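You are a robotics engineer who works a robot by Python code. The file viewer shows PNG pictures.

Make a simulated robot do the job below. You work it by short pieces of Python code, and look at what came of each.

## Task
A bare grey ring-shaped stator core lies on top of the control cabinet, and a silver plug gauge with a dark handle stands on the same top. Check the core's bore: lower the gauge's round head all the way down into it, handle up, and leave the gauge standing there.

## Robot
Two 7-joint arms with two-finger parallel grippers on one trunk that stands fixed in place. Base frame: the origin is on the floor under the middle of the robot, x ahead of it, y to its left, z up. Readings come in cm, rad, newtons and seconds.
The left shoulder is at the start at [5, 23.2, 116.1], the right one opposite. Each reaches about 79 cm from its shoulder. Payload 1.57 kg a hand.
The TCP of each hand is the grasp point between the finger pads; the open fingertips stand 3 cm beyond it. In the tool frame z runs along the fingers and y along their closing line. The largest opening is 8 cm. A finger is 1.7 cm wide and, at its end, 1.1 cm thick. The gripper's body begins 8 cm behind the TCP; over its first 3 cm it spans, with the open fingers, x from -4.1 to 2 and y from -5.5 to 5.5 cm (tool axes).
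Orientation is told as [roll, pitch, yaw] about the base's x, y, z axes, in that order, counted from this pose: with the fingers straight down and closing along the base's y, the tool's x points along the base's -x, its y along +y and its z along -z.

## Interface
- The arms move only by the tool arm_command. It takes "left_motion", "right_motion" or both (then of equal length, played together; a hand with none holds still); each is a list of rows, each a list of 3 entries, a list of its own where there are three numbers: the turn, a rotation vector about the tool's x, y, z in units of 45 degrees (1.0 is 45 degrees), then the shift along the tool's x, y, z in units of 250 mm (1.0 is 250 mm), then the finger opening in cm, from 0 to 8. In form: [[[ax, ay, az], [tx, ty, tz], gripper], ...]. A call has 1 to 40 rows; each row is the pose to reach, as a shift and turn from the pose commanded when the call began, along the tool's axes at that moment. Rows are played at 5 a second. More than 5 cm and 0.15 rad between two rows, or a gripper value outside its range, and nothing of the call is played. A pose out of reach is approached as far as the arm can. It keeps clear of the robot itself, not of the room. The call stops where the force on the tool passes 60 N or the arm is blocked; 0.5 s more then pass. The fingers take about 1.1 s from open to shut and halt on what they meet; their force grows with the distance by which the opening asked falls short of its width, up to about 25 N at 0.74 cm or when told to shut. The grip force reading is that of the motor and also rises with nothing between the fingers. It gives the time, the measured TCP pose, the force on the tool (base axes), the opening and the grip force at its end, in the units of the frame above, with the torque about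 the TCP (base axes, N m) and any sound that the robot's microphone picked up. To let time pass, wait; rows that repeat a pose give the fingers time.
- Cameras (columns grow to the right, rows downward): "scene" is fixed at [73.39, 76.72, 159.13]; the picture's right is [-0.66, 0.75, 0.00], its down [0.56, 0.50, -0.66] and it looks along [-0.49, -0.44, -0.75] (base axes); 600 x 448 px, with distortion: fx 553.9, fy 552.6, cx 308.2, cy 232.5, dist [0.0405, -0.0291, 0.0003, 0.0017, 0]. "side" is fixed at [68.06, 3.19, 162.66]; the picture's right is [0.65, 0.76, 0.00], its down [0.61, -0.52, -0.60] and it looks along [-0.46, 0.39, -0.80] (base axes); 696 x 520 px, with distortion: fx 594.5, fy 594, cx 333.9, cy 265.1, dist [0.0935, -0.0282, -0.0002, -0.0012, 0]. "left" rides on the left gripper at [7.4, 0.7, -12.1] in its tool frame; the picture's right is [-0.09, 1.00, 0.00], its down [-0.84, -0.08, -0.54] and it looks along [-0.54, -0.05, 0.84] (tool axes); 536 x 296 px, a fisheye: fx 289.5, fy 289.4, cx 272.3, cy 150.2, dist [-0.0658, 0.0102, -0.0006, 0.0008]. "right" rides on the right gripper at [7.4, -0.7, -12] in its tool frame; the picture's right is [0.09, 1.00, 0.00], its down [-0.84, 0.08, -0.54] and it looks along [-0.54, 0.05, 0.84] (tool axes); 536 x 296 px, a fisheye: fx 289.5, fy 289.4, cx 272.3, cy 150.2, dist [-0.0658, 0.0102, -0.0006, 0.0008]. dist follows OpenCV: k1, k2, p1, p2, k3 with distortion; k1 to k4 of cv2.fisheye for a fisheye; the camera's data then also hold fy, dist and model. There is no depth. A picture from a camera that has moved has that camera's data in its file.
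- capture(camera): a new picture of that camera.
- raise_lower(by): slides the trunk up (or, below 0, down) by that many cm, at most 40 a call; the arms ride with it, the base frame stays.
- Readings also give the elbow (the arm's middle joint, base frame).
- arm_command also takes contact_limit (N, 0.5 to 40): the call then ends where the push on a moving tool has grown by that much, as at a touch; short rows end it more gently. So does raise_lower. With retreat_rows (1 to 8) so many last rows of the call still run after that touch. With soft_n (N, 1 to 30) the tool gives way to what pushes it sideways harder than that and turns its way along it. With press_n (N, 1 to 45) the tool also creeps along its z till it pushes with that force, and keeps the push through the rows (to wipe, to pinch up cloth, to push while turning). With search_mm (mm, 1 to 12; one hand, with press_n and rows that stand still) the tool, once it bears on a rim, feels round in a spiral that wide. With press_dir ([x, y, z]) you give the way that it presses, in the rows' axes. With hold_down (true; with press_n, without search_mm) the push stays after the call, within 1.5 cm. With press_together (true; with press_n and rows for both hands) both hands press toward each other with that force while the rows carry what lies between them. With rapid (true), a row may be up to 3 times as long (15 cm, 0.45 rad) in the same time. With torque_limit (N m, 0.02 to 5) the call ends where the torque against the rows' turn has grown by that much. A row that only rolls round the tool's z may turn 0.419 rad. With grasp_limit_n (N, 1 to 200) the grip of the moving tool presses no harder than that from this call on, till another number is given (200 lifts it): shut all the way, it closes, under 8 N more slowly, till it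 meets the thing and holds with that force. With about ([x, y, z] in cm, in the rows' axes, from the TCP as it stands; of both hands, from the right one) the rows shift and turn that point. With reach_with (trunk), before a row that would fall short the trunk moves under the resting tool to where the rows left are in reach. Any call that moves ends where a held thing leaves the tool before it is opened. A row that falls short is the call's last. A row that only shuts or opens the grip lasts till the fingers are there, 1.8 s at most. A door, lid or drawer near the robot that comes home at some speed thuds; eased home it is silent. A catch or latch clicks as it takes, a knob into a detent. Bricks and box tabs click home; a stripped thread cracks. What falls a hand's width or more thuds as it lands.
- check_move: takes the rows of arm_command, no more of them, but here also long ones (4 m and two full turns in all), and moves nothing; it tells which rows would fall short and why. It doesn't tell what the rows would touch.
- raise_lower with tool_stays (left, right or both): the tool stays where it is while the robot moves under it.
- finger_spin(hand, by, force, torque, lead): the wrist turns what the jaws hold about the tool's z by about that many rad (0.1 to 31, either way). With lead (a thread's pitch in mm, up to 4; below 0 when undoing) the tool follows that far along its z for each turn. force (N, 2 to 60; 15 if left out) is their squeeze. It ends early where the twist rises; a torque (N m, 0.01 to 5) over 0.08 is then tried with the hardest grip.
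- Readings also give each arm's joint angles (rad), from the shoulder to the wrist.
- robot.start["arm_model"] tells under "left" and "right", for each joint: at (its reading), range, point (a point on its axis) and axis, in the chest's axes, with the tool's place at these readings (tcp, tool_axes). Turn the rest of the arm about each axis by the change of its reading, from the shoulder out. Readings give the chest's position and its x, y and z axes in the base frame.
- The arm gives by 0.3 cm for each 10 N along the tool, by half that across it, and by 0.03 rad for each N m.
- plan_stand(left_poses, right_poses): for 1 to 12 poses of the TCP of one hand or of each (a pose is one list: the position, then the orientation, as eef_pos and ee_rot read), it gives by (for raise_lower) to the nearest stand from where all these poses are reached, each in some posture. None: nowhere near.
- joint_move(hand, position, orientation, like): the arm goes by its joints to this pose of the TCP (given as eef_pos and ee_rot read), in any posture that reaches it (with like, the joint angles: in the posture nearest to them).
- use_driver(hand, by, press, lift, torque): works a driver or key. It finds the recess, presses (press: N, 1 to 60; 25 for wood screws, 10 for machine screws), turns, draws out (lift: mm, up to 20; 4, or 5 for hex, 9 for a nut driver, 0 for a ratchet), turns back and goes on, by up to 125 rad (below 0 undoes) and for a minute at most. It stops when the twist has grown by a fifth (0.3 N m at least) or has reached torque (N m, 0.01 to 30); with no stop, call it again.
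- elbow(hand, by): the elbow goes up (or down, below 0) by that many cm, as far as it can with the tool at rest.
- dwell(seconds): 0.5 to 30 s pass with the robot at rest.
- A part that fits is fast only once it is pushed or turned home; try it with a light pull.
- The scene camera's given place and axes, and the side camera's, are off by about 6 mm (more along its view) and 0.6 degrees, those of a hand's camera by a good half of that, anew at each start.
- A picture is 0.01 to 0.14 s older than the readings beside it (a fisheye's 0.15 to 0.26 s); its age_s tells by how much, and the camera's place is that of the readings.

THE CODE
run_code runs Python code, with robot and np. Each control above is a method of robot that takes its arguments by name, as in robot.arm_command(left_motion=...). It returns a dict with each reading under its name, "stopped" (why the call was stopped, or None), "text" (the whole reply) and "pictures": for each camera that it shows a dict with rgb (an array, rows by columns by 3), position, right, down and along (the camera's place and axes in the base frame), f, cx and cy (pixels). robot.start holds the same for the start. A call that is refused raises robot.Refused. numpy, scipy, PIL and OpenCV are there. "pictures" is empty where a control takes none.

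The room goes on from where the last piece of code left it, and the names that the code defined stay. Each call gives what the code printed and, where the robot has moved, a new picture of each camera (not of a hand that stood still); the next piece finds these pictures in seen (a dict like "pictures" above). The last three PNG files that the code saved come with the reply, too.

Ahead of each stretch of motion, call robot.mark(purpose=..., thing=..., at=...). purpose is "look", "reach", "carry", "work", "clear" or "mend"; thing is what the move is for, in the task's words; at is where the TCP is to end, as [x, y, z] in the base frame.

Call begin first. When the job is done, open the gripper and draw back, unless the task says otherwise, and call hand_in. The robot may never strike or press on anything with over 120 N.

Request:
begin()

```text
The code runs in /workdir/runs/start0.
clock: 0.0
left_eef_pos: [16.33, 57.07, 112.6]
left_ee_rot: [-0.001, 0.001, -0.001]
left_wrist_force: [-0.2, 0.7, -0.5]
left_ft_torque: [0.01, 0.02, 0.01]
left_grip_width: 8.02
left_grasp_force: 0.1
left_joint angles: [2.058, 0.237, 1.225, 1.777, 1.063, 1.669, 1.018]
left_elbow: [29.5, 31.92, 130.05]
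right_eef_pos: [34.48, 4.9, 112.88]
right_ee_rot: [-0.001, 0.0, -0.001]
right_wrist_force: [0.4, -0.2, 0.4]
right_ft_torque: [-0.02, -0.02, -0.02]
right_grip_width: 8.0
right_grasp_force: 0.0
right_joint angles: [1.981, 0.058, -1.424, 1.541, -1.159, 1.74, -1.593]
right_elbow: [31.94, -22.97, 128.38]
trunk travel left (down, up): [-33.0, 11.3]
chest position: [-0.02, 0.02, 116.18]
chest axes: [[1.0, 0.0002, 0.0], [-0.0002, 1.0, 0.0], [0.0, 0.0, 1.0]]
at 0 s; pictures: scene, right, left, side
```

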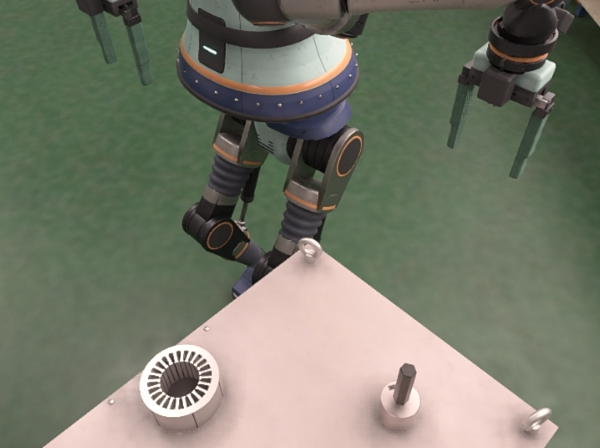

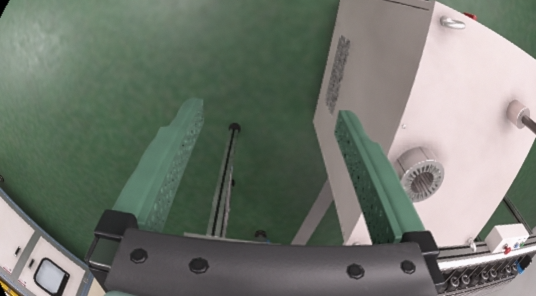

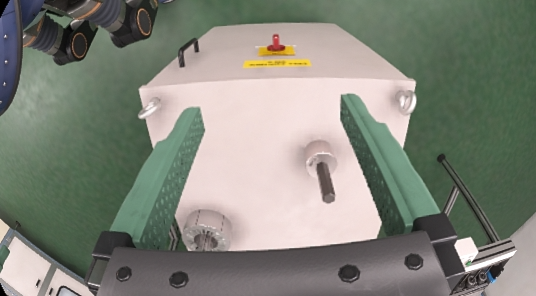

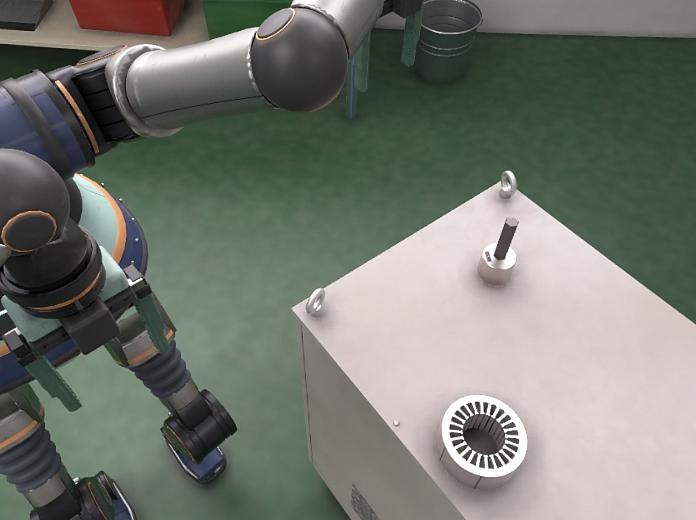

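```python
import cv2, json
from PIL import Image
S=robot.start
print(S.keys())
for k,p in S['pictures'].items():
    print(k,{a:(b if a!='rgb' else b.shape) for a,b in p.items()})
print(S['arm_model'])
def crop(p,box,s,name):
    im=Image.fromarray(p['rgb'].astype(np.uint8)).crop(box)
    im=im.resize((im.width*s,im.height*s),Image.BICUBIC); im.save(name)
P=S['pictures']
crop(P['scene'],(125,330,245,445),8,'a.png')
crop(P['scene'],(350,345,450,445),8,'b.png')
crop(P['side'],(425,380,545,500),8,'c.png')
crop(P['side'],(455,205,545,295),9,'d.png')
```

```text
dict_keys(['stopped', 'text', 'clock', 'left_eef_pos', 'left_ee_rot', 'left_wrist_force', 'left_ft_torque', 'left_grip_width', 'left_grasp_force', 'left_joint angles', 'left_elbow', 'right_eef_pos', 'right_ee_rot', 'right_wrist_force', 'right_ft_torque', 'right_grip_width', 'right_grasp_force', 'right_joint angles', 'right_elbow', 'trunk travel left (down, up)', 'chest position', 'chest axes', 'pictures', 'arm_model'])
scene {'position': array([ 73.39,  76.72, 159.13]), 'right': array([-0.664 ,  0.7478,  0.    ]), 'down': array([ 0.5644,  0.5012, -0.656 ]), 'along': array([-0.4905, -0.4355, -0.7548]), 'f': 553.9, 'cx': 308.2, 'cy': 232.5, 'fy': 552.6, 'dist': array([ 0.0405, -0.0291,  0.0003,  0.0017,  0.    ]), 'model': 'radial', 'age_s': 0.036, 'rgb': (448, 600, 3)}
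right {'position': array([ 27.01,   4.22, 124.83]), 'right': array([-9.170e-02,  9.958e-01,  4.000e-04]), 'down': array([0.8357, 0.0768, 0.5438]), 'along': array([ 0.5415,  0.0501, -0.8392]), 'f': 289.5, 'cx': 272.3, 'cy': 150.2, 'fy': 289.4, 'dist': array([-0.0658,  0.0102, -0.0006,  0.0008]), 'model': 'fisheye', 'age_s': 0.165, 'rgb': (296, 536, 3)}
left {'position': array([  8.84,  57.54, 124.68]), 'right': array([0.0931, 0.9957, 0.001 ]), 'down': array([ 0.8372, -0.0788,  0.5412]), 'along': array([ 0.5389, -0.0496, -0.8409]), 'f': 289.5, 'cx': 272.3, 'cy': 150.2, 'fy': 289.4, 'dist': array([-0.0658,  0.0102, -0.0006,  0.0008]), 'model': 'fisheye', 'age_s': 0.208, 'rgb': (296, 536, 3)}
side {'position': array([ 68.06,   3.19, 162.66]), 'right': array([0.6472, 0.7623, 0.    ]), 'down': array([ 0.6079, -0.5162, -0.6033]), 'along': array([-0.4599,  0.3905, -0.7975]), 'f': 594.5, 'cx': 333.9, 'cy': 265.1, 'fy': 594.0, 'dist': array([ 0.0935, -0.0282, -0.0002, -0.0012,  0.    ]), 'model': 'radial', 'age_s': 0.041, 'rgb': (520, 696, 3)}
{'left': {'at': [2.05722, 0.23806, 1.22505, 1.77762, 1.06203, 1.66941, 1.017], 'range': [[-1.15192, 2.96706], [-0.40143, 2.56563], [-2.56563, 2.56563], [0.03491, 2.51327], [-2.86234, 2.86234], [-2.00713, 2.00713], [-3.00197, 3.00197]], 'point': [[5.0, 16.77, 0.0], [5.0, 23.21, 0.0], [12.59, 25.29, 4.01], [29.59, 31.98, 13.77], [26.35, 40.54, 15.64], [16.21, 56.94, 17.54], [16.21, 56.94, 12.04]], 'axis': [[0.0, -1.0, 0.0], [-0.4675, 0.0, 0.884], [-0.8591, -0.2359, -0.4543], [-0.3691, -0.3293, 0.8691], [0.5234, -0.8464, -0.0984], [-0.8505, -0.526, -0.0001], [-0.0001, -0.0001, 1.0]], 'slides': [False, False, False, False, False, False, False], 'tcp': [16.21, 56.94, -3.46], 'tool_axes': [[-1.0, -0.0001, -0.0001], [-0.0001, 1.0, 0.0001], [0.0001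, 0.0001, -1.0]]}, 'right': {'at': [1.98182, 0.05847, -1.42401, 1.54078, -1.1596, 1.74044, -1.59331], 'range': [[-1.15192, 2.96706], [-0.40143, 2.56563], [-2.56563, 2.56563], [0.03491, 2.51327], [-2.86234, 2.86234], [-2.00713, 2.00713], [-3.00197, 3.00197]], 'point': [[5.0, -16.77, 0.0], [5.0, -23.21, 0.0], [13.09, -23.73, 3.52], [31.94, -22.95, 12.06], [33.97, -14.14, 14.39], [34.4, 4.95, 17.67], [34.4, 4.95, 12.17]], 'axis': [[0.0, -1.0, 0.0], [0.3995, 0.0, -0.9167], [0.9151, -0.0584, 0.3989], [-0.4031, -0.1459, 0.9035], [0.022, 0.9854, 0.169], [-0.9998, 0.0223, 0.0], [0.0, 0.0002, -1.0]], 'slides': [False, False, False, False, False, False, False], 'tcp': [34.4, 4.96, -3.33], 'tool_axes': [[-1.0, -0.0002, 0.0], [-0.0002, 1.0, 0.0002], [0.0, 0.0002, -1.0]]}}
at 0 s; pictures: b.png, c.png, d.png
```

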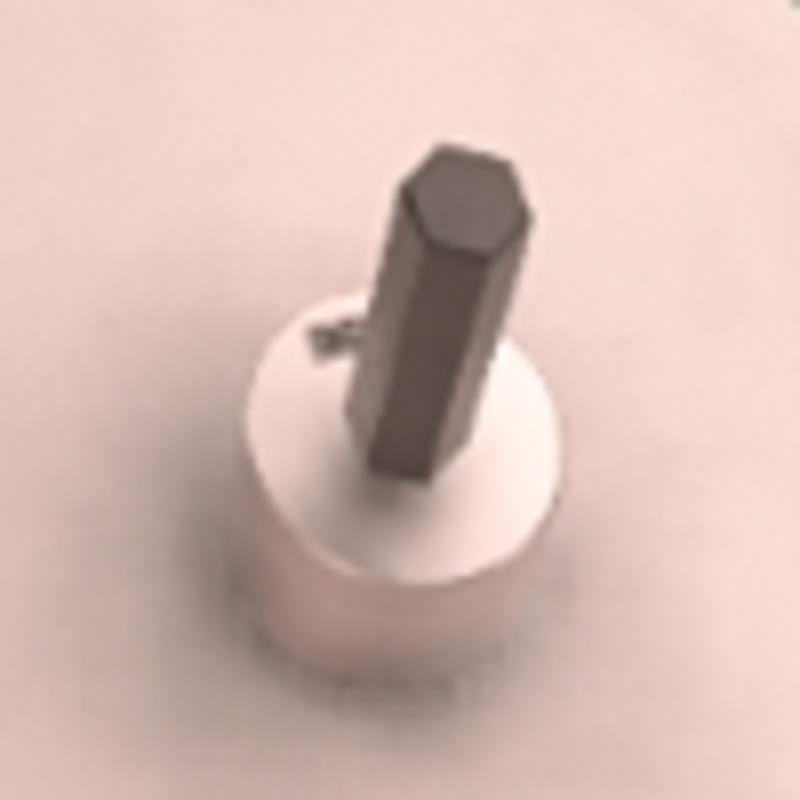

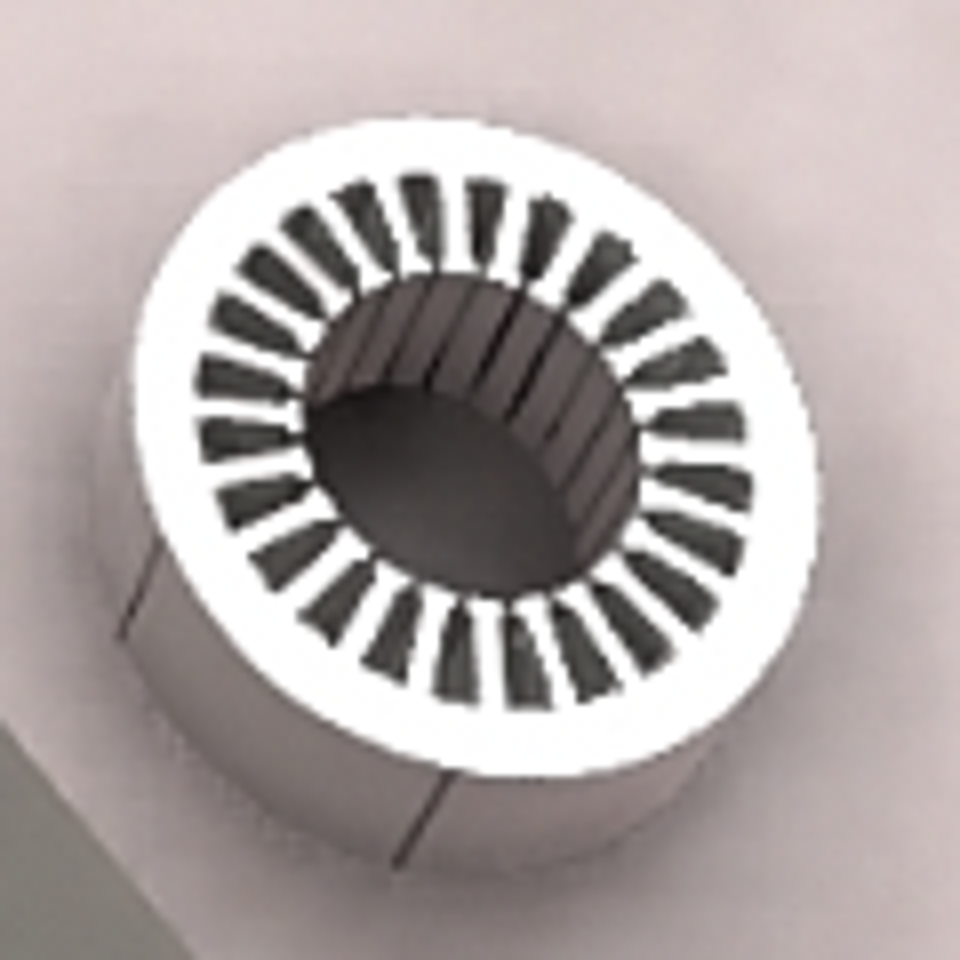

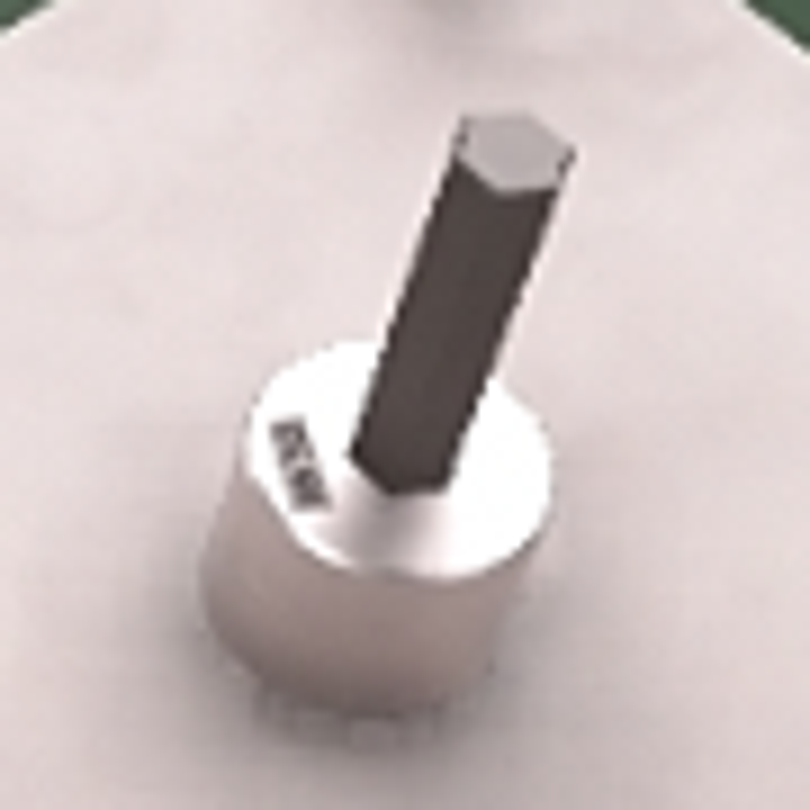

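```python
from scipy.optimize import least_squares
from scipy.spatial.transform import Rotation as Rot
def Kof(p): return np.array([[p['f'],0,p['cx']],[0,p['fy'],p['cy']],[0,0,1.]])
def Rof(p): 
    R=np.array([p['right'],p['down'],p['along']]); u,s,v=np.linalg.svd(R); return u@v
def ray(p,uv):
    uv=np.array(uv,float).reshape(-1,1,2)
    if p['model']=='fisheye': n=cv2.fisheye.undistortPoints(uv,Kof(p),np.array(p['dist'],float))
    else: n=cv2.undistortPoints(uv,Kof(p),np.array(p['dist'],float))
    n=n.reshape(-1,2); d=np.c_[n,np.ones(len(n))]@Rof(p)
    return d/np.linalg.norm(d,axis=1,keepdims=True)
def proj(p,X):
    Xc=(np.array(X,float).reshape(-1,3)-p['position'])@Rof(p).T
    if p['model']=='fisheye': uv,_=cv2.fisheye.projectPoints(Xc.reshape(-1,1,3),np.zeros(3),np.zeros(3),Kof(p),np.array(p['dist'],float))
    else: uv,_=cv2.projectPoints(Xc.reshape(-1,1,3),np.zeros(3),np.zeros(3),Kof(p),np.array(p['dist'],float))
    return uv.reshape(-1,2)
def tri(obs):
    A=np.zeros((3,3));b=np.zeros(3)
    for p,uv in obs:
        d=ray(p,uv)[0];M=np.eye(3)-np.outer(d,d);A+=M;b+=M@p['position']
    X=np.linalg.solve(A,b)
    return X,[np.round(proj(p,X)[0]-uv,1) for p,uv in obs]
def onz(p,uv,z):
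    d=ray(p,uv); return p['position']+d*((z-p['position'][2])/d[:,2:3])
sc,sd,L,R=P['scene'],P['side'],P['left'],P['right']
print('handle top',tri([(sc,(350+466/8-.5,345+200/8-.5)),(sd,(455+514/9-.5,205+153/9-.5))]))
print('head top',tri([(sc,(350+404/8-.5,345+437/8-.5)),(sd,(455+400/9-.5,205+460/9-.5))]))
print('core top',tri([(sc,(180,379)),(sd,(425+474/8-.5,380+440/8-.5))]))
print('corner',tri([(sc,(309,241)),(sd,(292,308))]))
print('corner2',tri([(sc,(558,429)),(sd,(509,176))]))
print('screw',tri([(sc,(207,328.5)),(sd,(396,423))]))
crop(P['scene'],(125,330,245,445),8,'a.png')
crop(L,(170,120,370,260),5,'b.png')
crop(R,(386,80,536,220),6,'c.png')
```

```text
handle top (array([39.23489054, 63.82382985, 92.75823454]), [array([ 0.6, -0.7]), array([0.4, 0.6])])
head top (array([39.19978569, 63.92759371, 83.99236005]), [array([ 0.8, -1. ]), array([0.6, 0.9])])
core top (array([57.98598382, 38.37252897, 84.33270978]), [array([ 1.2, -1.1]), array([1.1, 1.4])])
corner (array([23.0895423 , 32.53367163, 80.04809538]), [array([ 1.1, -1.4]), array([1. , 1.7])])
corner2 (array([26.63673696, 82.56026755, 81.10817356]), [array([ 0.8, -1. ]), array([0.5, 0.8])])
screw (array([48.15054561, 32.15817234, 79.3791079 ]), [array([ 1.3, -1.3]), array([1.2, 1.8])])
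at 0 s; pictures: a.png, b.png, c.png
```

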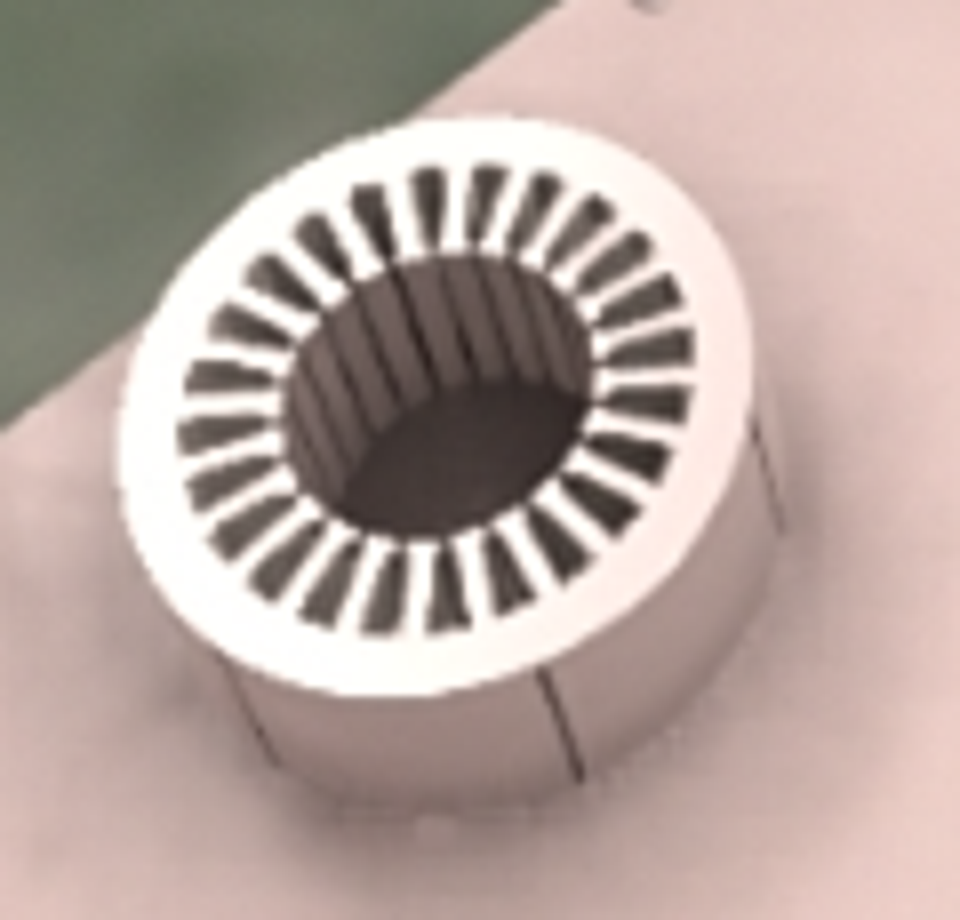

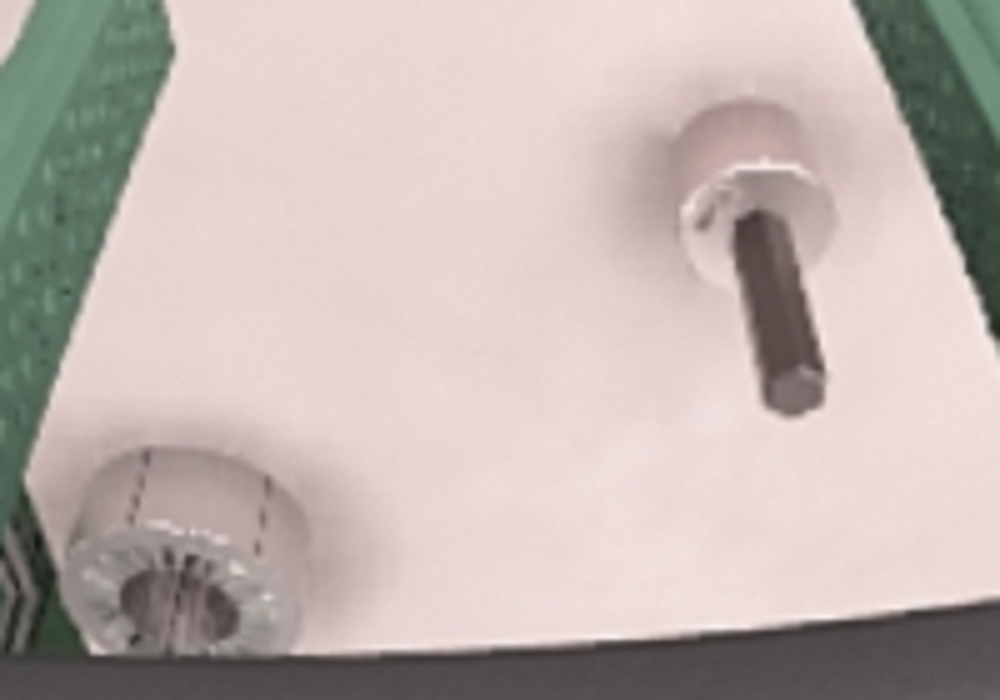

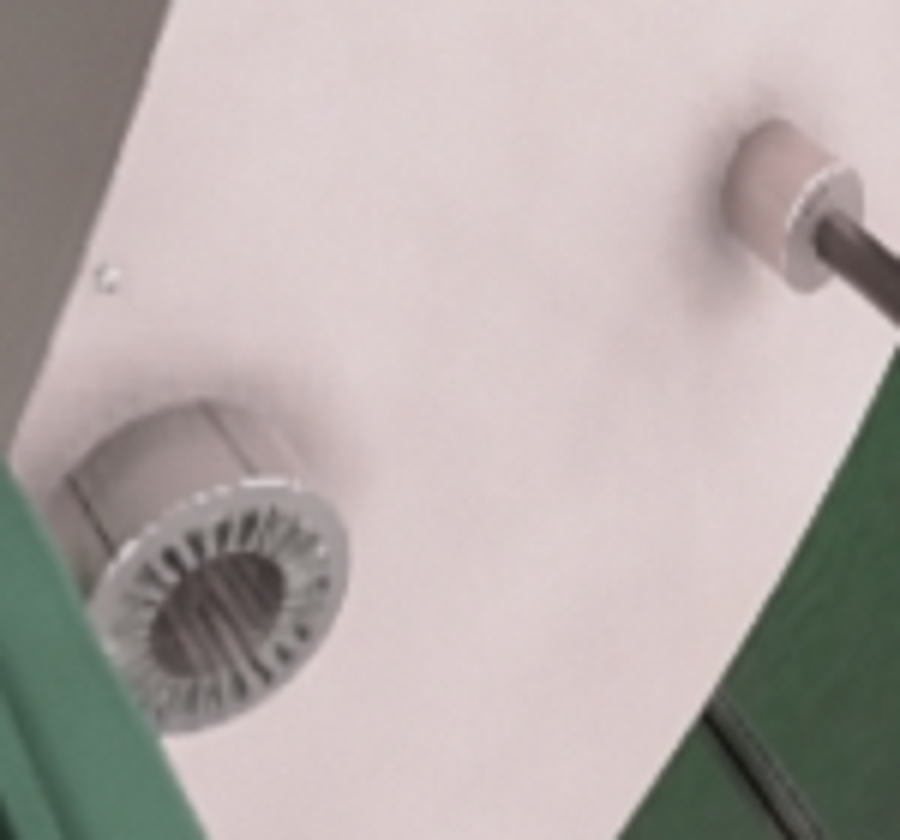

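```python
from PIL import ImageDraw
def mosaic(items,name,r=12,s=14,cols=4):
    W=2*r*s; rows=(len(items)+cols-1)//cols
    M=Image.new('RGB',(W*cols,W*rows))
    for i,(p,(u,v)) in enumerate(items):
        A=np.array([[1/s,0,u-r+0.5/s],[0,1/s,v-r+0.5/s]])
        im=cv2.warpAffine(p['rgb'].astype(np.uint8),A,(W,W),flags=cv2.INTER_CUBIC|cv2.WARP_INVERSE_MAP)
        im=Image.fromarray(im);d=ImageDraw.Draw(im);c=W/2
        d.line([c-5,c,c+5,c],fill='red');d.line([c,c-5,c,c+5],fill='red');d.text((3,3),f'{i}: {u:.1f},{v:.1f}',fill='yellow')
        M.paste(im,((i%cols)*W,(i//cols)*W))
    M.save(name)
mosaic([(sc,(309,241)),(sd,(292,308)),(L,(139,89)),(R,(435,2)),
        (sc,(558,429)),(sd,(509,176)),(L,(415,81)),(R,(404,126)),
        (sc,(207,328.5)),(sd,(396,423)),(L,(328.3,197.7)),(L,(205.5,241))],'a.png')
crop(sc,(430,50,570,190),7,'b.png')
crop(sd,(0,260,190,420),6,'c.png')
```

```text
at 0 s; pictures: a.png, b.png, c.png
```

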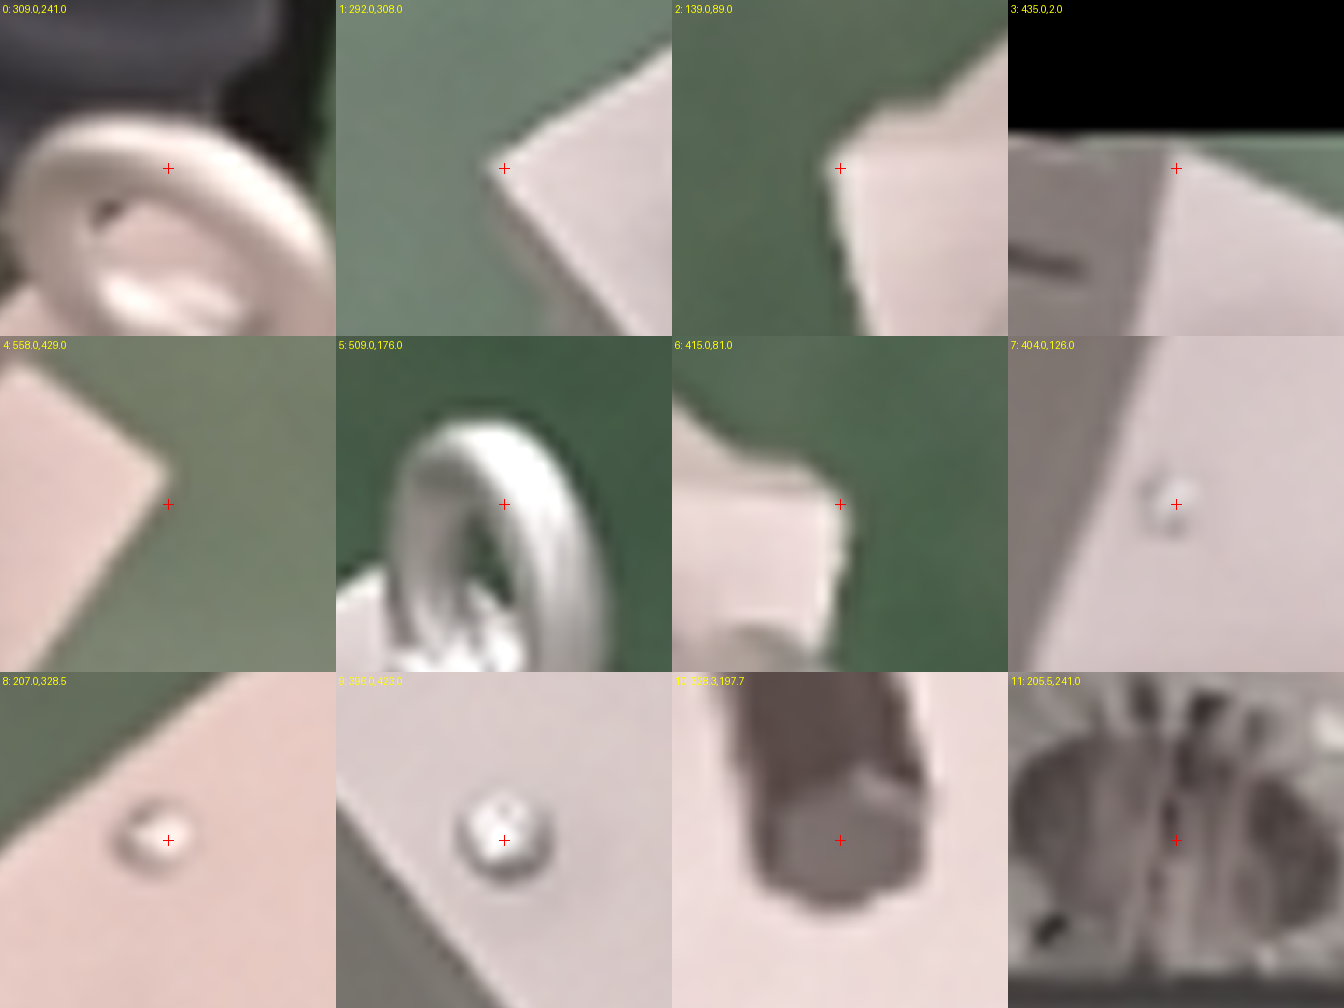

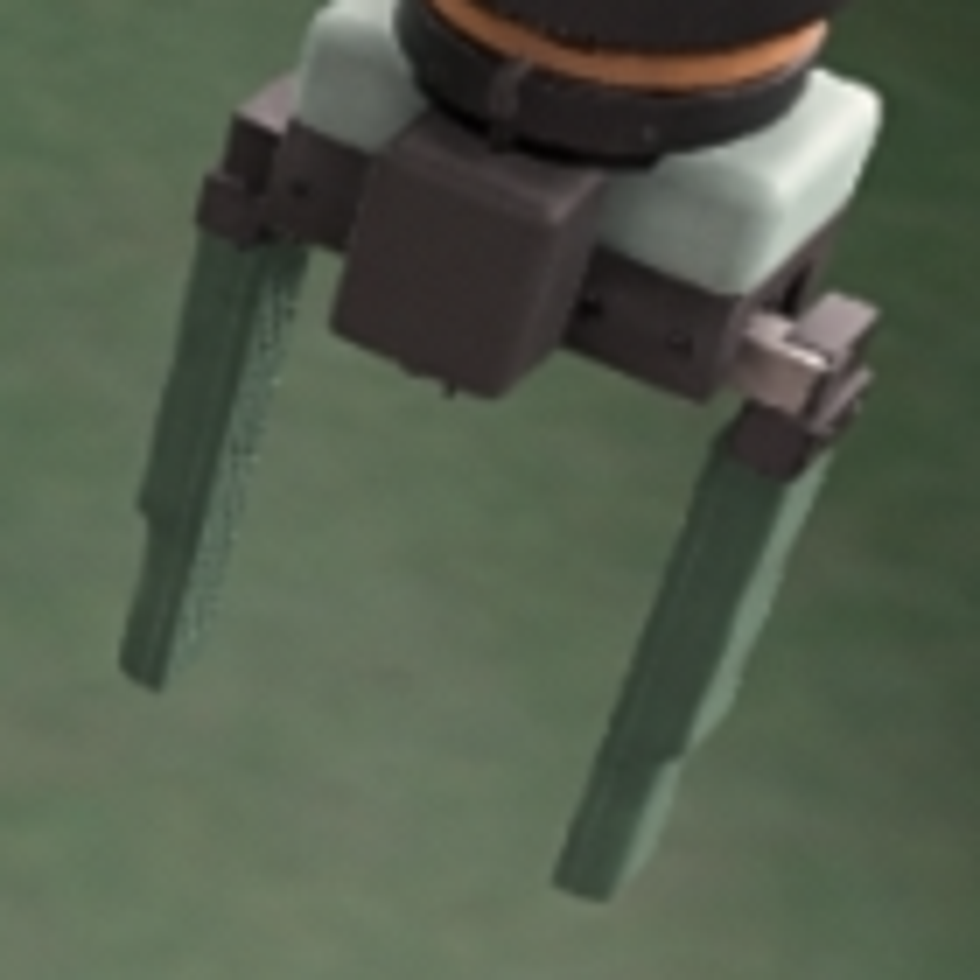

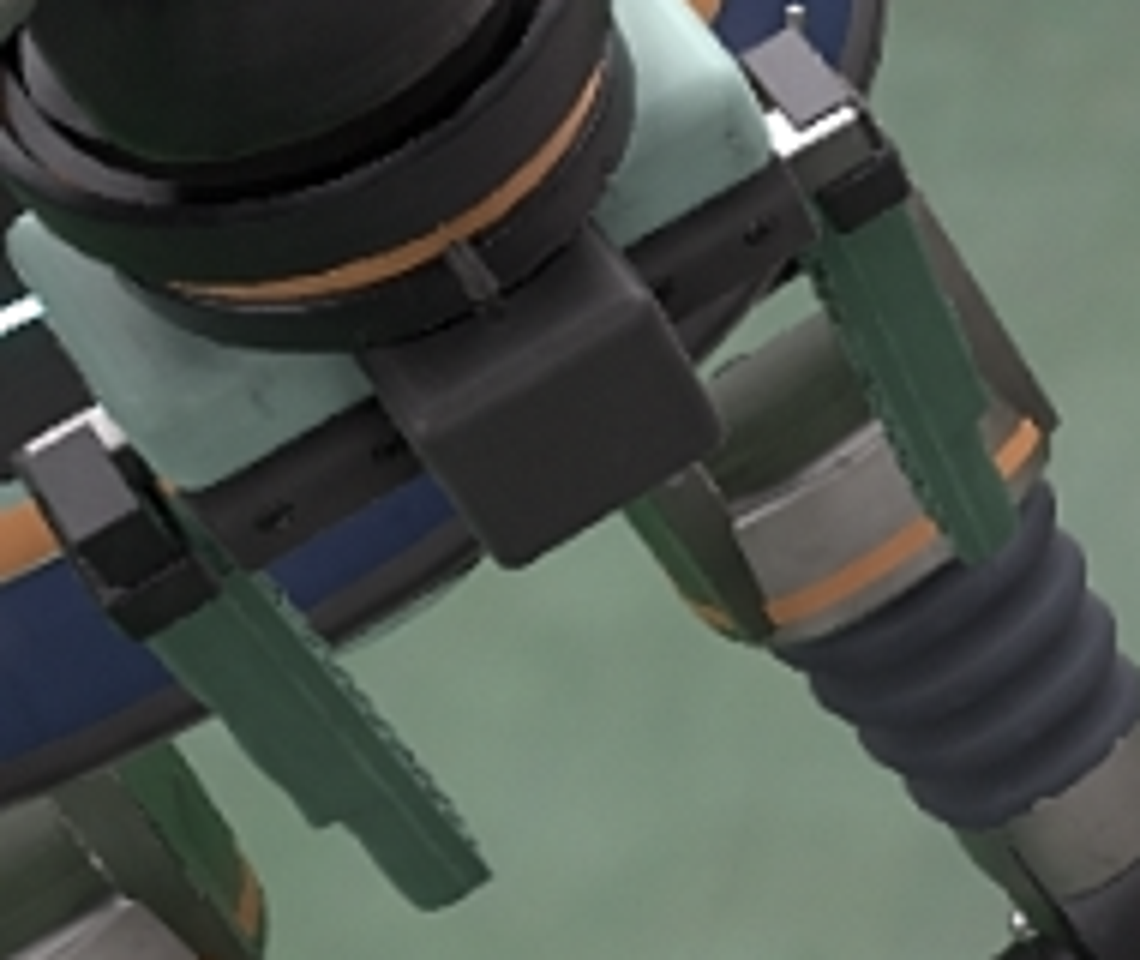

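```python
R0=np.diag([-1.,1,-1])
def toolR(rot): return Rot.from_euler('xyz',rot).as_matrix()@R0
def tpt(st,h,q): return np.array(st[h+'_eef_pos'])+np.array(q)@toolR(st[h+'_ee_rot']).T
its=[]
for cam in (sc,sd):
    for h in ('left','right'):
        for y in (-4,4):
            uv=proj(cam,tpt(S,h,[-0.85,y,3]))[0]; its.append((cam,uv))
for cam,h in ((L,'left'),(R,'right')):
    for y in (-4,4):
        uv=proj(cam,tpt(S,h,[0.85,y,3]))[0]; its.append((cam,uv)); print(uv,proj(cam,tpt(S,h,[-0.85,y,3]))[0])
mosaic(its,'a.png',r=20,s=8)
```

```text
[206.52803405 111.72363037] [211.94547546 136.63356944]
[343.668934   100.26411904] [343.08842383 126.04352316]
[203.65498728 100.2413336 ] [204.11708214 126.24121213]
[341.68297997 111.84268157] [336.0720226  136.80748949]
at 0 s; pictures: a.png
```

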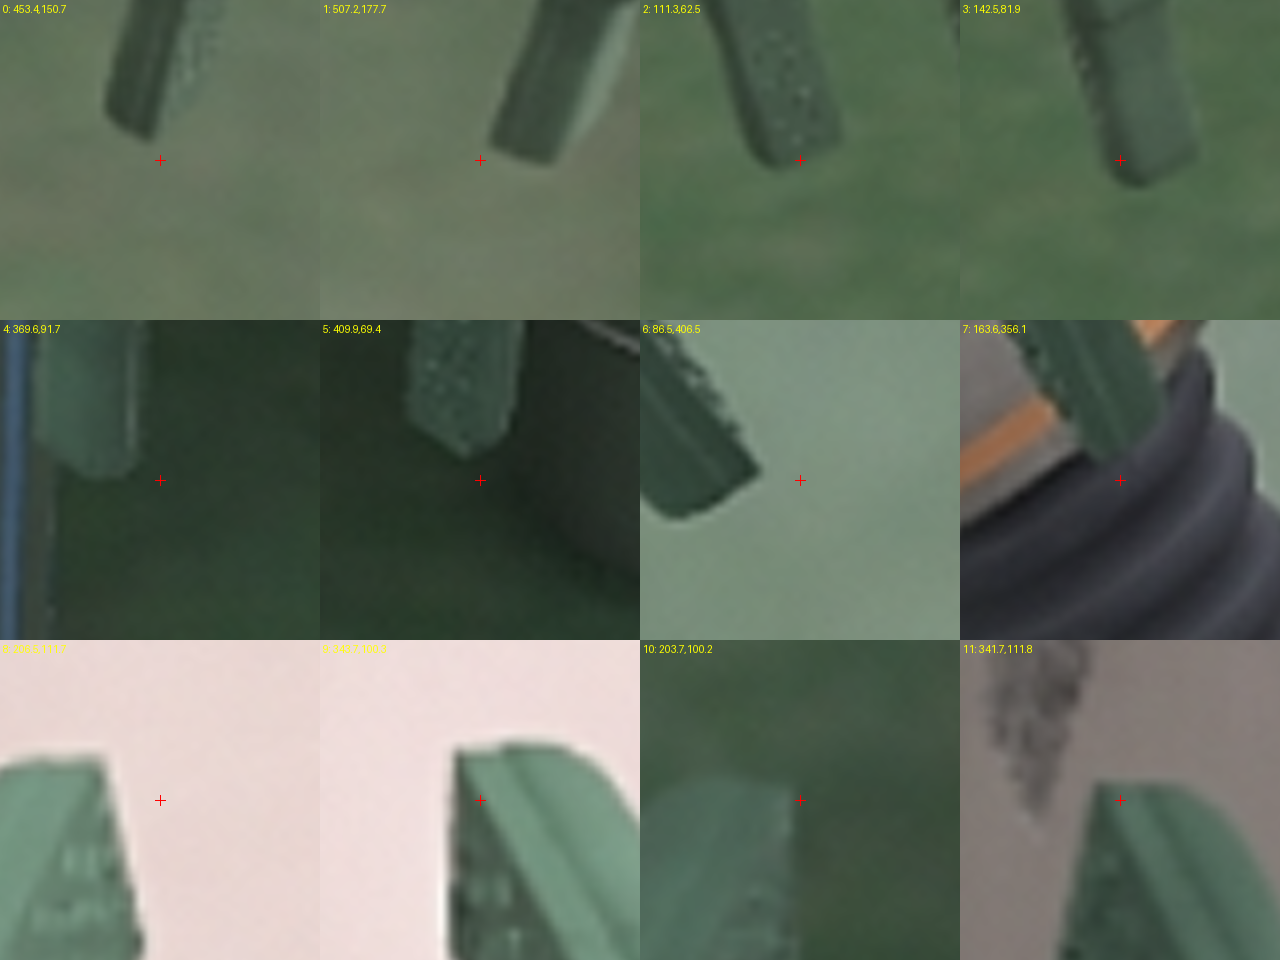

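```python
def adj(p,e):
    q=dict(p); Rm=Rof(p); Rn=Rot.from_rotvec(e[:3]).as_matrix()@Rm
    q['right'],q['down'],q['along']=Rn; q['position']=p['position']+np.array(e[3:])@Rm; return q
def ell_edge(p,c3,r,n=72,w=3,sign=None,ch=None):
    g=p['rgb'].astype(np.float32).mean(2)
    from scipy.ndimage import map_coordinates
    th=np.linspace(0,2*np.pi,n,endpoint=False)
    X=np.array(c3)+np.c_[r*np.cos(th),r*np.sin(th),0*th]
    uv=proj(p,X);t=np.roll(uv,-1,0)-np.roll(uv,1,0);nrm=np.c_[t[:,1],-t[:,0]];nrm/=np.linalg.norm(nrm,axis=1,keepdims=True)
    nrm*=np.sign(((uv-uv.mean(0))*nrm).sum(1))[:,None]
    s=np.arange(-w,w+.01,.1);out=[];st=[]
    for a,b in zip(uv,nrm):
        pts=a+s[:,None]*b; v=map_coordinates(g,[pts[:,1],pts[:,0]],order=3,mode='nearest');d=np.gradient(v)*10
        d=abs(d) if sign is None else d*sign
        i=d.argmax();out.append(pts[i]);st.append(d[i])
    return np.array(out),np.array(st),th
def fitcirc(xy):
    f=lambda q:np.linalg.norm(xy-q[:2],axis=1)-q[2]
    r=least_squares(f,[*xy.mean(0),3],loss='cauchy',f_scale=.04);return r.x,np.median(abs(r.fun))
cc={}
for nm,cam,uv in (('sc',sc,(179.5,379.2)),('sd',sd,(483.8,434))):
    c=onz(cam,uv,84.5)[0]
    for r,sg in ((5.9,-1),(2.9,1)):
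        e,st,_=ell_edge(cam,c,r,sign=sg,w=3);q,res=fitcirc(onz(cam,e,84.5)[:,:2]);print(nm,q,res,proj(cam,[*q[:2],84.5]))
        cc.setdefault(nm,[]).append(proj(cam,[*q[:2],84.5])[0])
for nm,cam,uv in (('sc',sc,(400,399)),('sd',sd,(499,255.6))):
    c=onz(cam,uv,84)[0]
    e,st,_=ell_edge(cam,c,2.8,sign=-1,w=3);q,res=fitcirc(onz(cam,e[st>8],84)[:,:2]);print(nm,q,res,proj(cam,[*q[:2],84]))
    cc[nm+'h']=proj(cam,[*q[:2],84])[0]
```

```text
sc [58.2850769  38.33703246  5.65146415] 0.01530401299331885 [[179.25460442 378.64712557]]
sc [58.27953316 38.33916208  2.79310194] 0.015337414609028821 [[179.29406073 378.62944117]]
sd [57.67097711 38.40174979  5.64059334] 0.014690547847692415 [[483.46587481 433.54712337]]
sd [57.65874058 38.37956323  2.80123004] 0.01987337228091146 [[483.28548535 433.58178007]]
sc [39.33893245 63.87345095  2.73766916] 0.01726813144865824 [[399.92149116 398.60321044]]
sd [38.98514361 64.01514604  2.74989742] 0.037351099933540244 [[498.89738144 255.42194161]]
at 0 s; pictures: none, as the robot has not moved
```

```python
cams={'scene':sc,'side':sd,'left':L,'right':R}
obs={
 'htop':[('scene',sc,(407.75,369.5)),('side',sd,(511.6,221.5)),('left',L,(328.3,197.9))],
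 'head':[('scene',sc,cc['sch']),('side',sd,cc['sdh'])],
 'core':[('scene',sc,(179.27,378.64)),('side',sd,(483.37,433.56)),('left',L,(205.6,241)),('right',R,(386+218/6-.5,80+613/6-.5))],
 'c1':[('side',sd,(290.5,307.8)),('left',L,(138,87.9)),('right',R,(434.8,0.4))],
 'c2':[('scene',sc,(558.3,426.6)),('left',L,(415.9,80.3))],
 'screw':[('scene',sc,(206.2,328.3)),('side',sd,(396,422.6)),('right',R,(403.6,125.8))]}
# fingertips: cam, pic, state, hand, sx, sy, uv
def mo(i,px,py): 
    u,v=its[i][1]; return (u+(px%320-160)/8,v+(py%320-160)/8)
fo=[('scene',sc,S,'left',-1,-1,mo(0,153,144)),('scene',sc,S,'left',-1,1,mo(1,487,148)),('scene',sc,S,'right',-1,-1,mo(2,784,170)),
    ('side',sd,S,'left',-1,1,mo(5,466,461)),('side',sd,S,'right',-1,-1,mo(6,763,471)),('side',sd,S,'right',-1,1,mo(7,1108,466)),
    ('left',L,S,'left',1,-1,mo(8,104,756)),('left',L,S,'left',1,1,mo(9,455,746)),('right',R,S,'right',1,-1,mo(10,795,785)),('right',R,S,'right',1,1,mo(11,1095,781))]
cn=list(cams)
def BA(obs,fo,extra=None):
    pn=list(obs)
    def unpack(x): return {c:x[6*i:6*i+6] for i,c in enumerate(cn)},x[24:27],{k:x[27+3*i:30+3*i] for i,k in enumerate(pn)}
    def f(x):
        E,ft,X=unpack(x);r=[]
        for c in cn:
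            k=1 if c in('scene','side') else .55
            r+=list(E[c][:3]/(0.007*k))+list(E[c][3:]/(np.array([.4,.4,.7])*k))
        r+=list((ft-[.85,4,3])/[.15,.08,.15])
        for k in pn:
            for c,p,uv in obs[k]: r+=list((proj(adj(p,E[c]),X[k])[0]-uv)/.5)
        for c,p,st,h,sx,sy,uv in fo:
            r+=list((proj(adj(p,E[c]),tpt(st,h,[sx*ft[0],sy*(ft[1]-4+st[h+'_grip_width']/2),ft[2]]))[0]-uv)/.9)
        r+=list((X['htop'][:2]-X['head'][:2])/.02)+[(X['c1'][2]-X['c2'][2])/.02,(X['screw'][2]-.1-X['c1'][2])/.1]
        return np.array(r)
    x0=np.r_[np.zeros(24),.85,4,3,np.concatenate([tri([(p,uv) for c,p,uv in obs[k]])[0] for k in pn])]
    s=least_squares(f,x0,loss='soft_l1',x_scale='jac');E,ft,X=unpack(s.x)
    sg=unpack(np.sqrt(np.diag(np.linalg.inv(s.jac.T@s.jac))))[2]
    print('cost',s.cost,'max',abs(s.fun).max(),'ft',ft.round(2))
    for c in cn: print(c,np.degrees(E[c][:3]).round(2),E[c][3:].round(2))
    for k in pn: print(k,X[k].round(2),sg[k].round(2))
    return E,X
E,X=BA(obs,fo)
a=adj(sc,E['scene']);b=adj(sd,E['side'])
for cam,pts in ((a,np.array([(443,143),(512,158),(534,217),(490,257),(420,243),(399,186)])/8+[349.5,344.5]),(b,np.array([(462,119),(524,112),(577,149),(558,187),(500,194),(453,158)])/9+[454.5,204.5])):
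    v=onz(cam,pts,X['htop'][2])[:,:2];v-=v.mean(0);print(np.linalg.norm(v,axis=1).round(2),np.degrees(np.arctan2(v[:,1],v[:,0])).round(1)%60)
```

```text
cost 9.255756493247013 max 2.15997576067231 ft [0.83 4.09 3.08]
scene [-0.24 -0.08 -0.39] [-0.05  0.36  0.42]
side [ 0.33 -0.    0.06] [ 0.26 -0.16  0.1 ]
left [ 0.48 -0.12 -0.02] [0.28 0.19 0.16]
right [-0.01 -0.16 -0.08] [ 0.06  0.21 -0.61]
htop [39.48 63.71 92.69] [0.12 0.1  0.21]
head [39.48 63.71 84.12] [0.12 0.1  0.25]
core [58.09 38.29 84.71] [0.13 0.1  0.23]
c1 [22.91 32.46 79.67] [0.12 0.1  0.22]
c2 [25.93 82.32 79.67] [0.16 0.16 0.22]
screw [48.37 32.09 79.76] [0.12 0.1  0.22]
[1.05 1.12 1.09 1.02 1.12 1.09] [55.3 53.4 55.9 55.9 53.2 57.9]
[1.06 1.   1.11 1.   0.99 1.03] [ 2.4 58.5 54.2 59.3 58.  55.8]
at 0 s; pictures: none, as the robot has not moved
```

```python
from scipy.interpolate import CubicSpline
cmd={'p':np.array(S['left_eef_pos'],float),'R':toolR([0,0,0])}
def rows_of(poses):
    out=[]
    for p,Rm,g in poses:
        rv=Rot.from_matrix(cmd['R'].T@Rm).as_rotvec()/(np.pi/4)
        out.append([rv.tolist(),(cmd['R'].T@(np.array(p)-cmd['p'])/25).tolist(),float(g)])
    return out
def ease(n): 
    t=np.arange(1,n+1)/n; return t*t*(3-2*t)
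def bez(ctrl,s):
    c=np.array(ctrl,float)
    while len(c)>1: c=c[:-1]*(1-s)+c[1:]*s
    return c[0]
def path(ctrl,R1,g0,g1,n):
    rv=Rot.from_matrix(R1@cmd['R'].T).as_rotvec()
    return [(bez([cmd['p']]+list(ctrl),s),Rot.from_rotvec(rv*s).as_matrix()@cmd['R'],g0+(g1-g0)*s) for s in ease(n)]
hist=[]
def go(poses,**kw):
    r=robot.arm_command(left_motion=rows_of(poses),**kw)
    cmd['p']=np.array(poses[-1][0],float);cmd['R']=poses[-1][1];hist.append(r);print(r['text']);return r
Rg=toolR([0,0,np.radians(-3.5)])
pl=[([39.5,63.7,98],Rg,5),([39.5,63.7,89.3],Rg,5),([39.5,63.7,97],Rg,5),([49,51,98],Rg,5),([58.1,38.3,96],Rg,5),([58.1,38.3,89],Rg,5),([58.1,38.3,100],Rg,5)]
print(robot.check_move(left_motion=rows_of(pl))['text'])
```

```text
every row is in reach
at 0 s; pictures: scene, side
```

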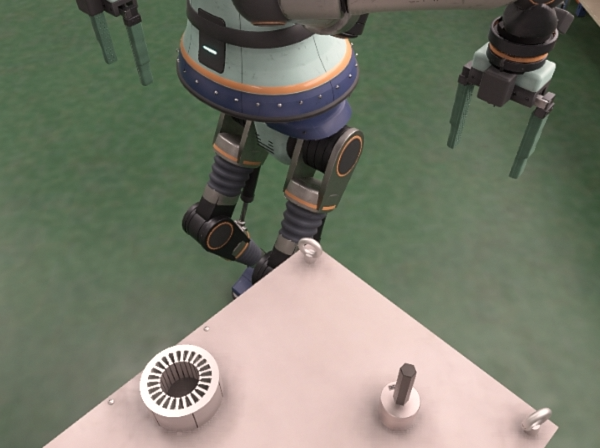

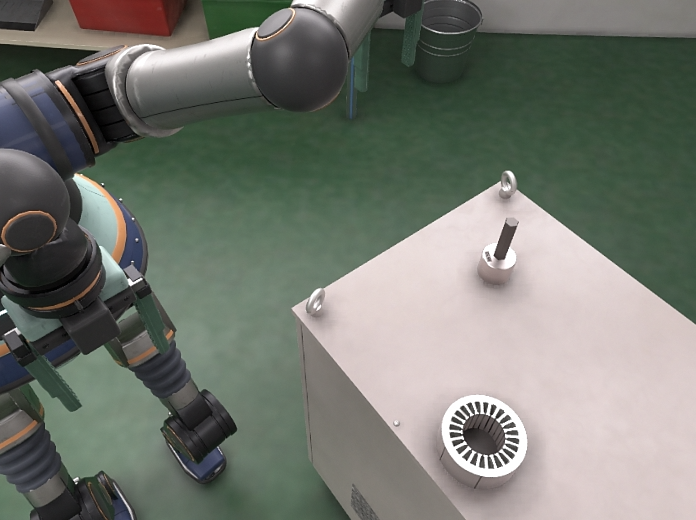

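```python
robot.mark(purpose='reach',thing='plug gauge',at=[39.5,63.7,97.0])
r1=go(path([[30,61,110],[39.5,63.7,105],[39.5,63.7,97.0]],Rg,8,4.6,12))
```

```text
clock: 2.8
left_eef_pos: [39.36, 63.64, 96.86]
left_ee_rot: [0.003, -0.001, -0.055]
left_wrist_force: [1.6, 0.5, 0.6]
left_ft_torque: [-0.03, -0.02, 0.0]
left_grip_width: 4.7
left_grasp_force: 0.0
left_joint angles: [1.672, 0.382, 1.637, 0.986, 1.436, 1.531, 1.723]
left_elbow: [31.6, 35.85, 118.86]
right_eef_pos: [34.48, 4.9, 112.88]
right_ee_rot: [-0.001, 0.0, -0.001]
right_wrist_force: [0.5, 0.3, -0.1]
right_ft_torque: [0.04, 0.0, -0.02]
right_grip_width: 8.0
right_grasp_force: 0.1
right_joint angles: [1.981, 0.058, -1.424, 1.541, -1.159, 1.74, -1.593]
right_elbow: [32.09, -22.93, 128.01]
left joints allow a turn about the tool's z of: [4.712, -1.222]
trunk travel left (down, up): [-33.0, 11.3]
chest position: [-0.02, 0.01, 116.18]
chest axes: [[1.0, 0.0, 0.0], [0.0, 1.0, 0.0001], [0.0, -0.0001, 1.0]]
at 3 s; pictures: scene, left, side
```

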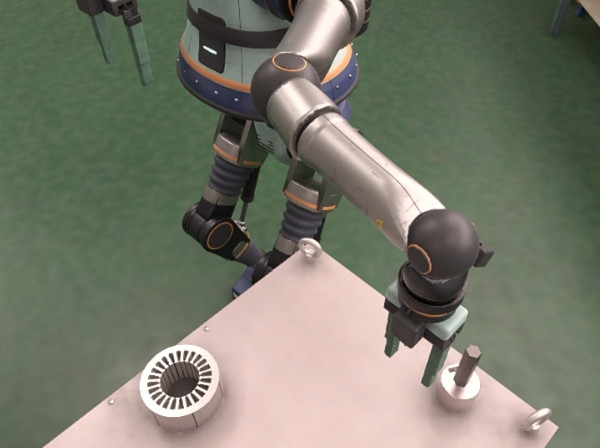

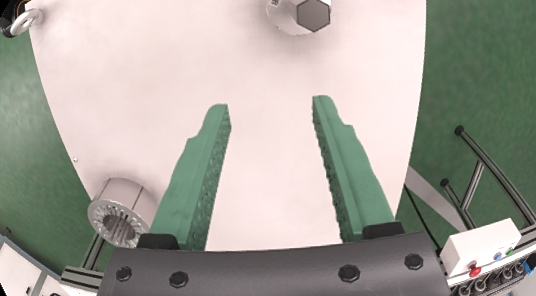

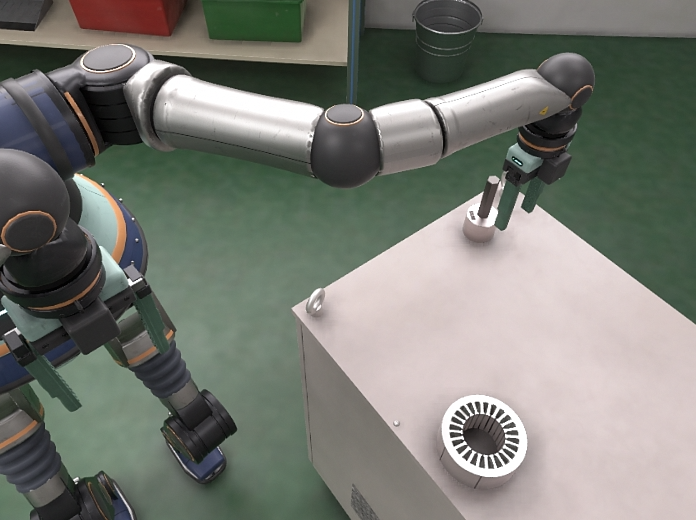

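```python
P1=dict(seen)
P2={c:robot.capture(camera=c) for c in ('scene','side','left')}
print(P2['left']['text'])
st2=P2['left']
P2={c:P2[c]['pictures'][c] for c in P2}
for c in P2: print(c,np.abs(cv2.GaussianBlur(P2[c]['rgb'].astype(np.float32)-P1[c]['rgb'].astype(np.float32),(0,0),1.5)).max())
crop(P2['scene'],(410,330,510,430),8,'a.png')
crop(P2['side'],(450,160,550,260),8,'b.png')
crop(P2['left'],(245,0,355,60),10,'c.png')
```

```text
taken
scene 1.5937696
side 1.7072965
left 11.854689
at 3 s; pictures: a.png, b.png, c.png
```

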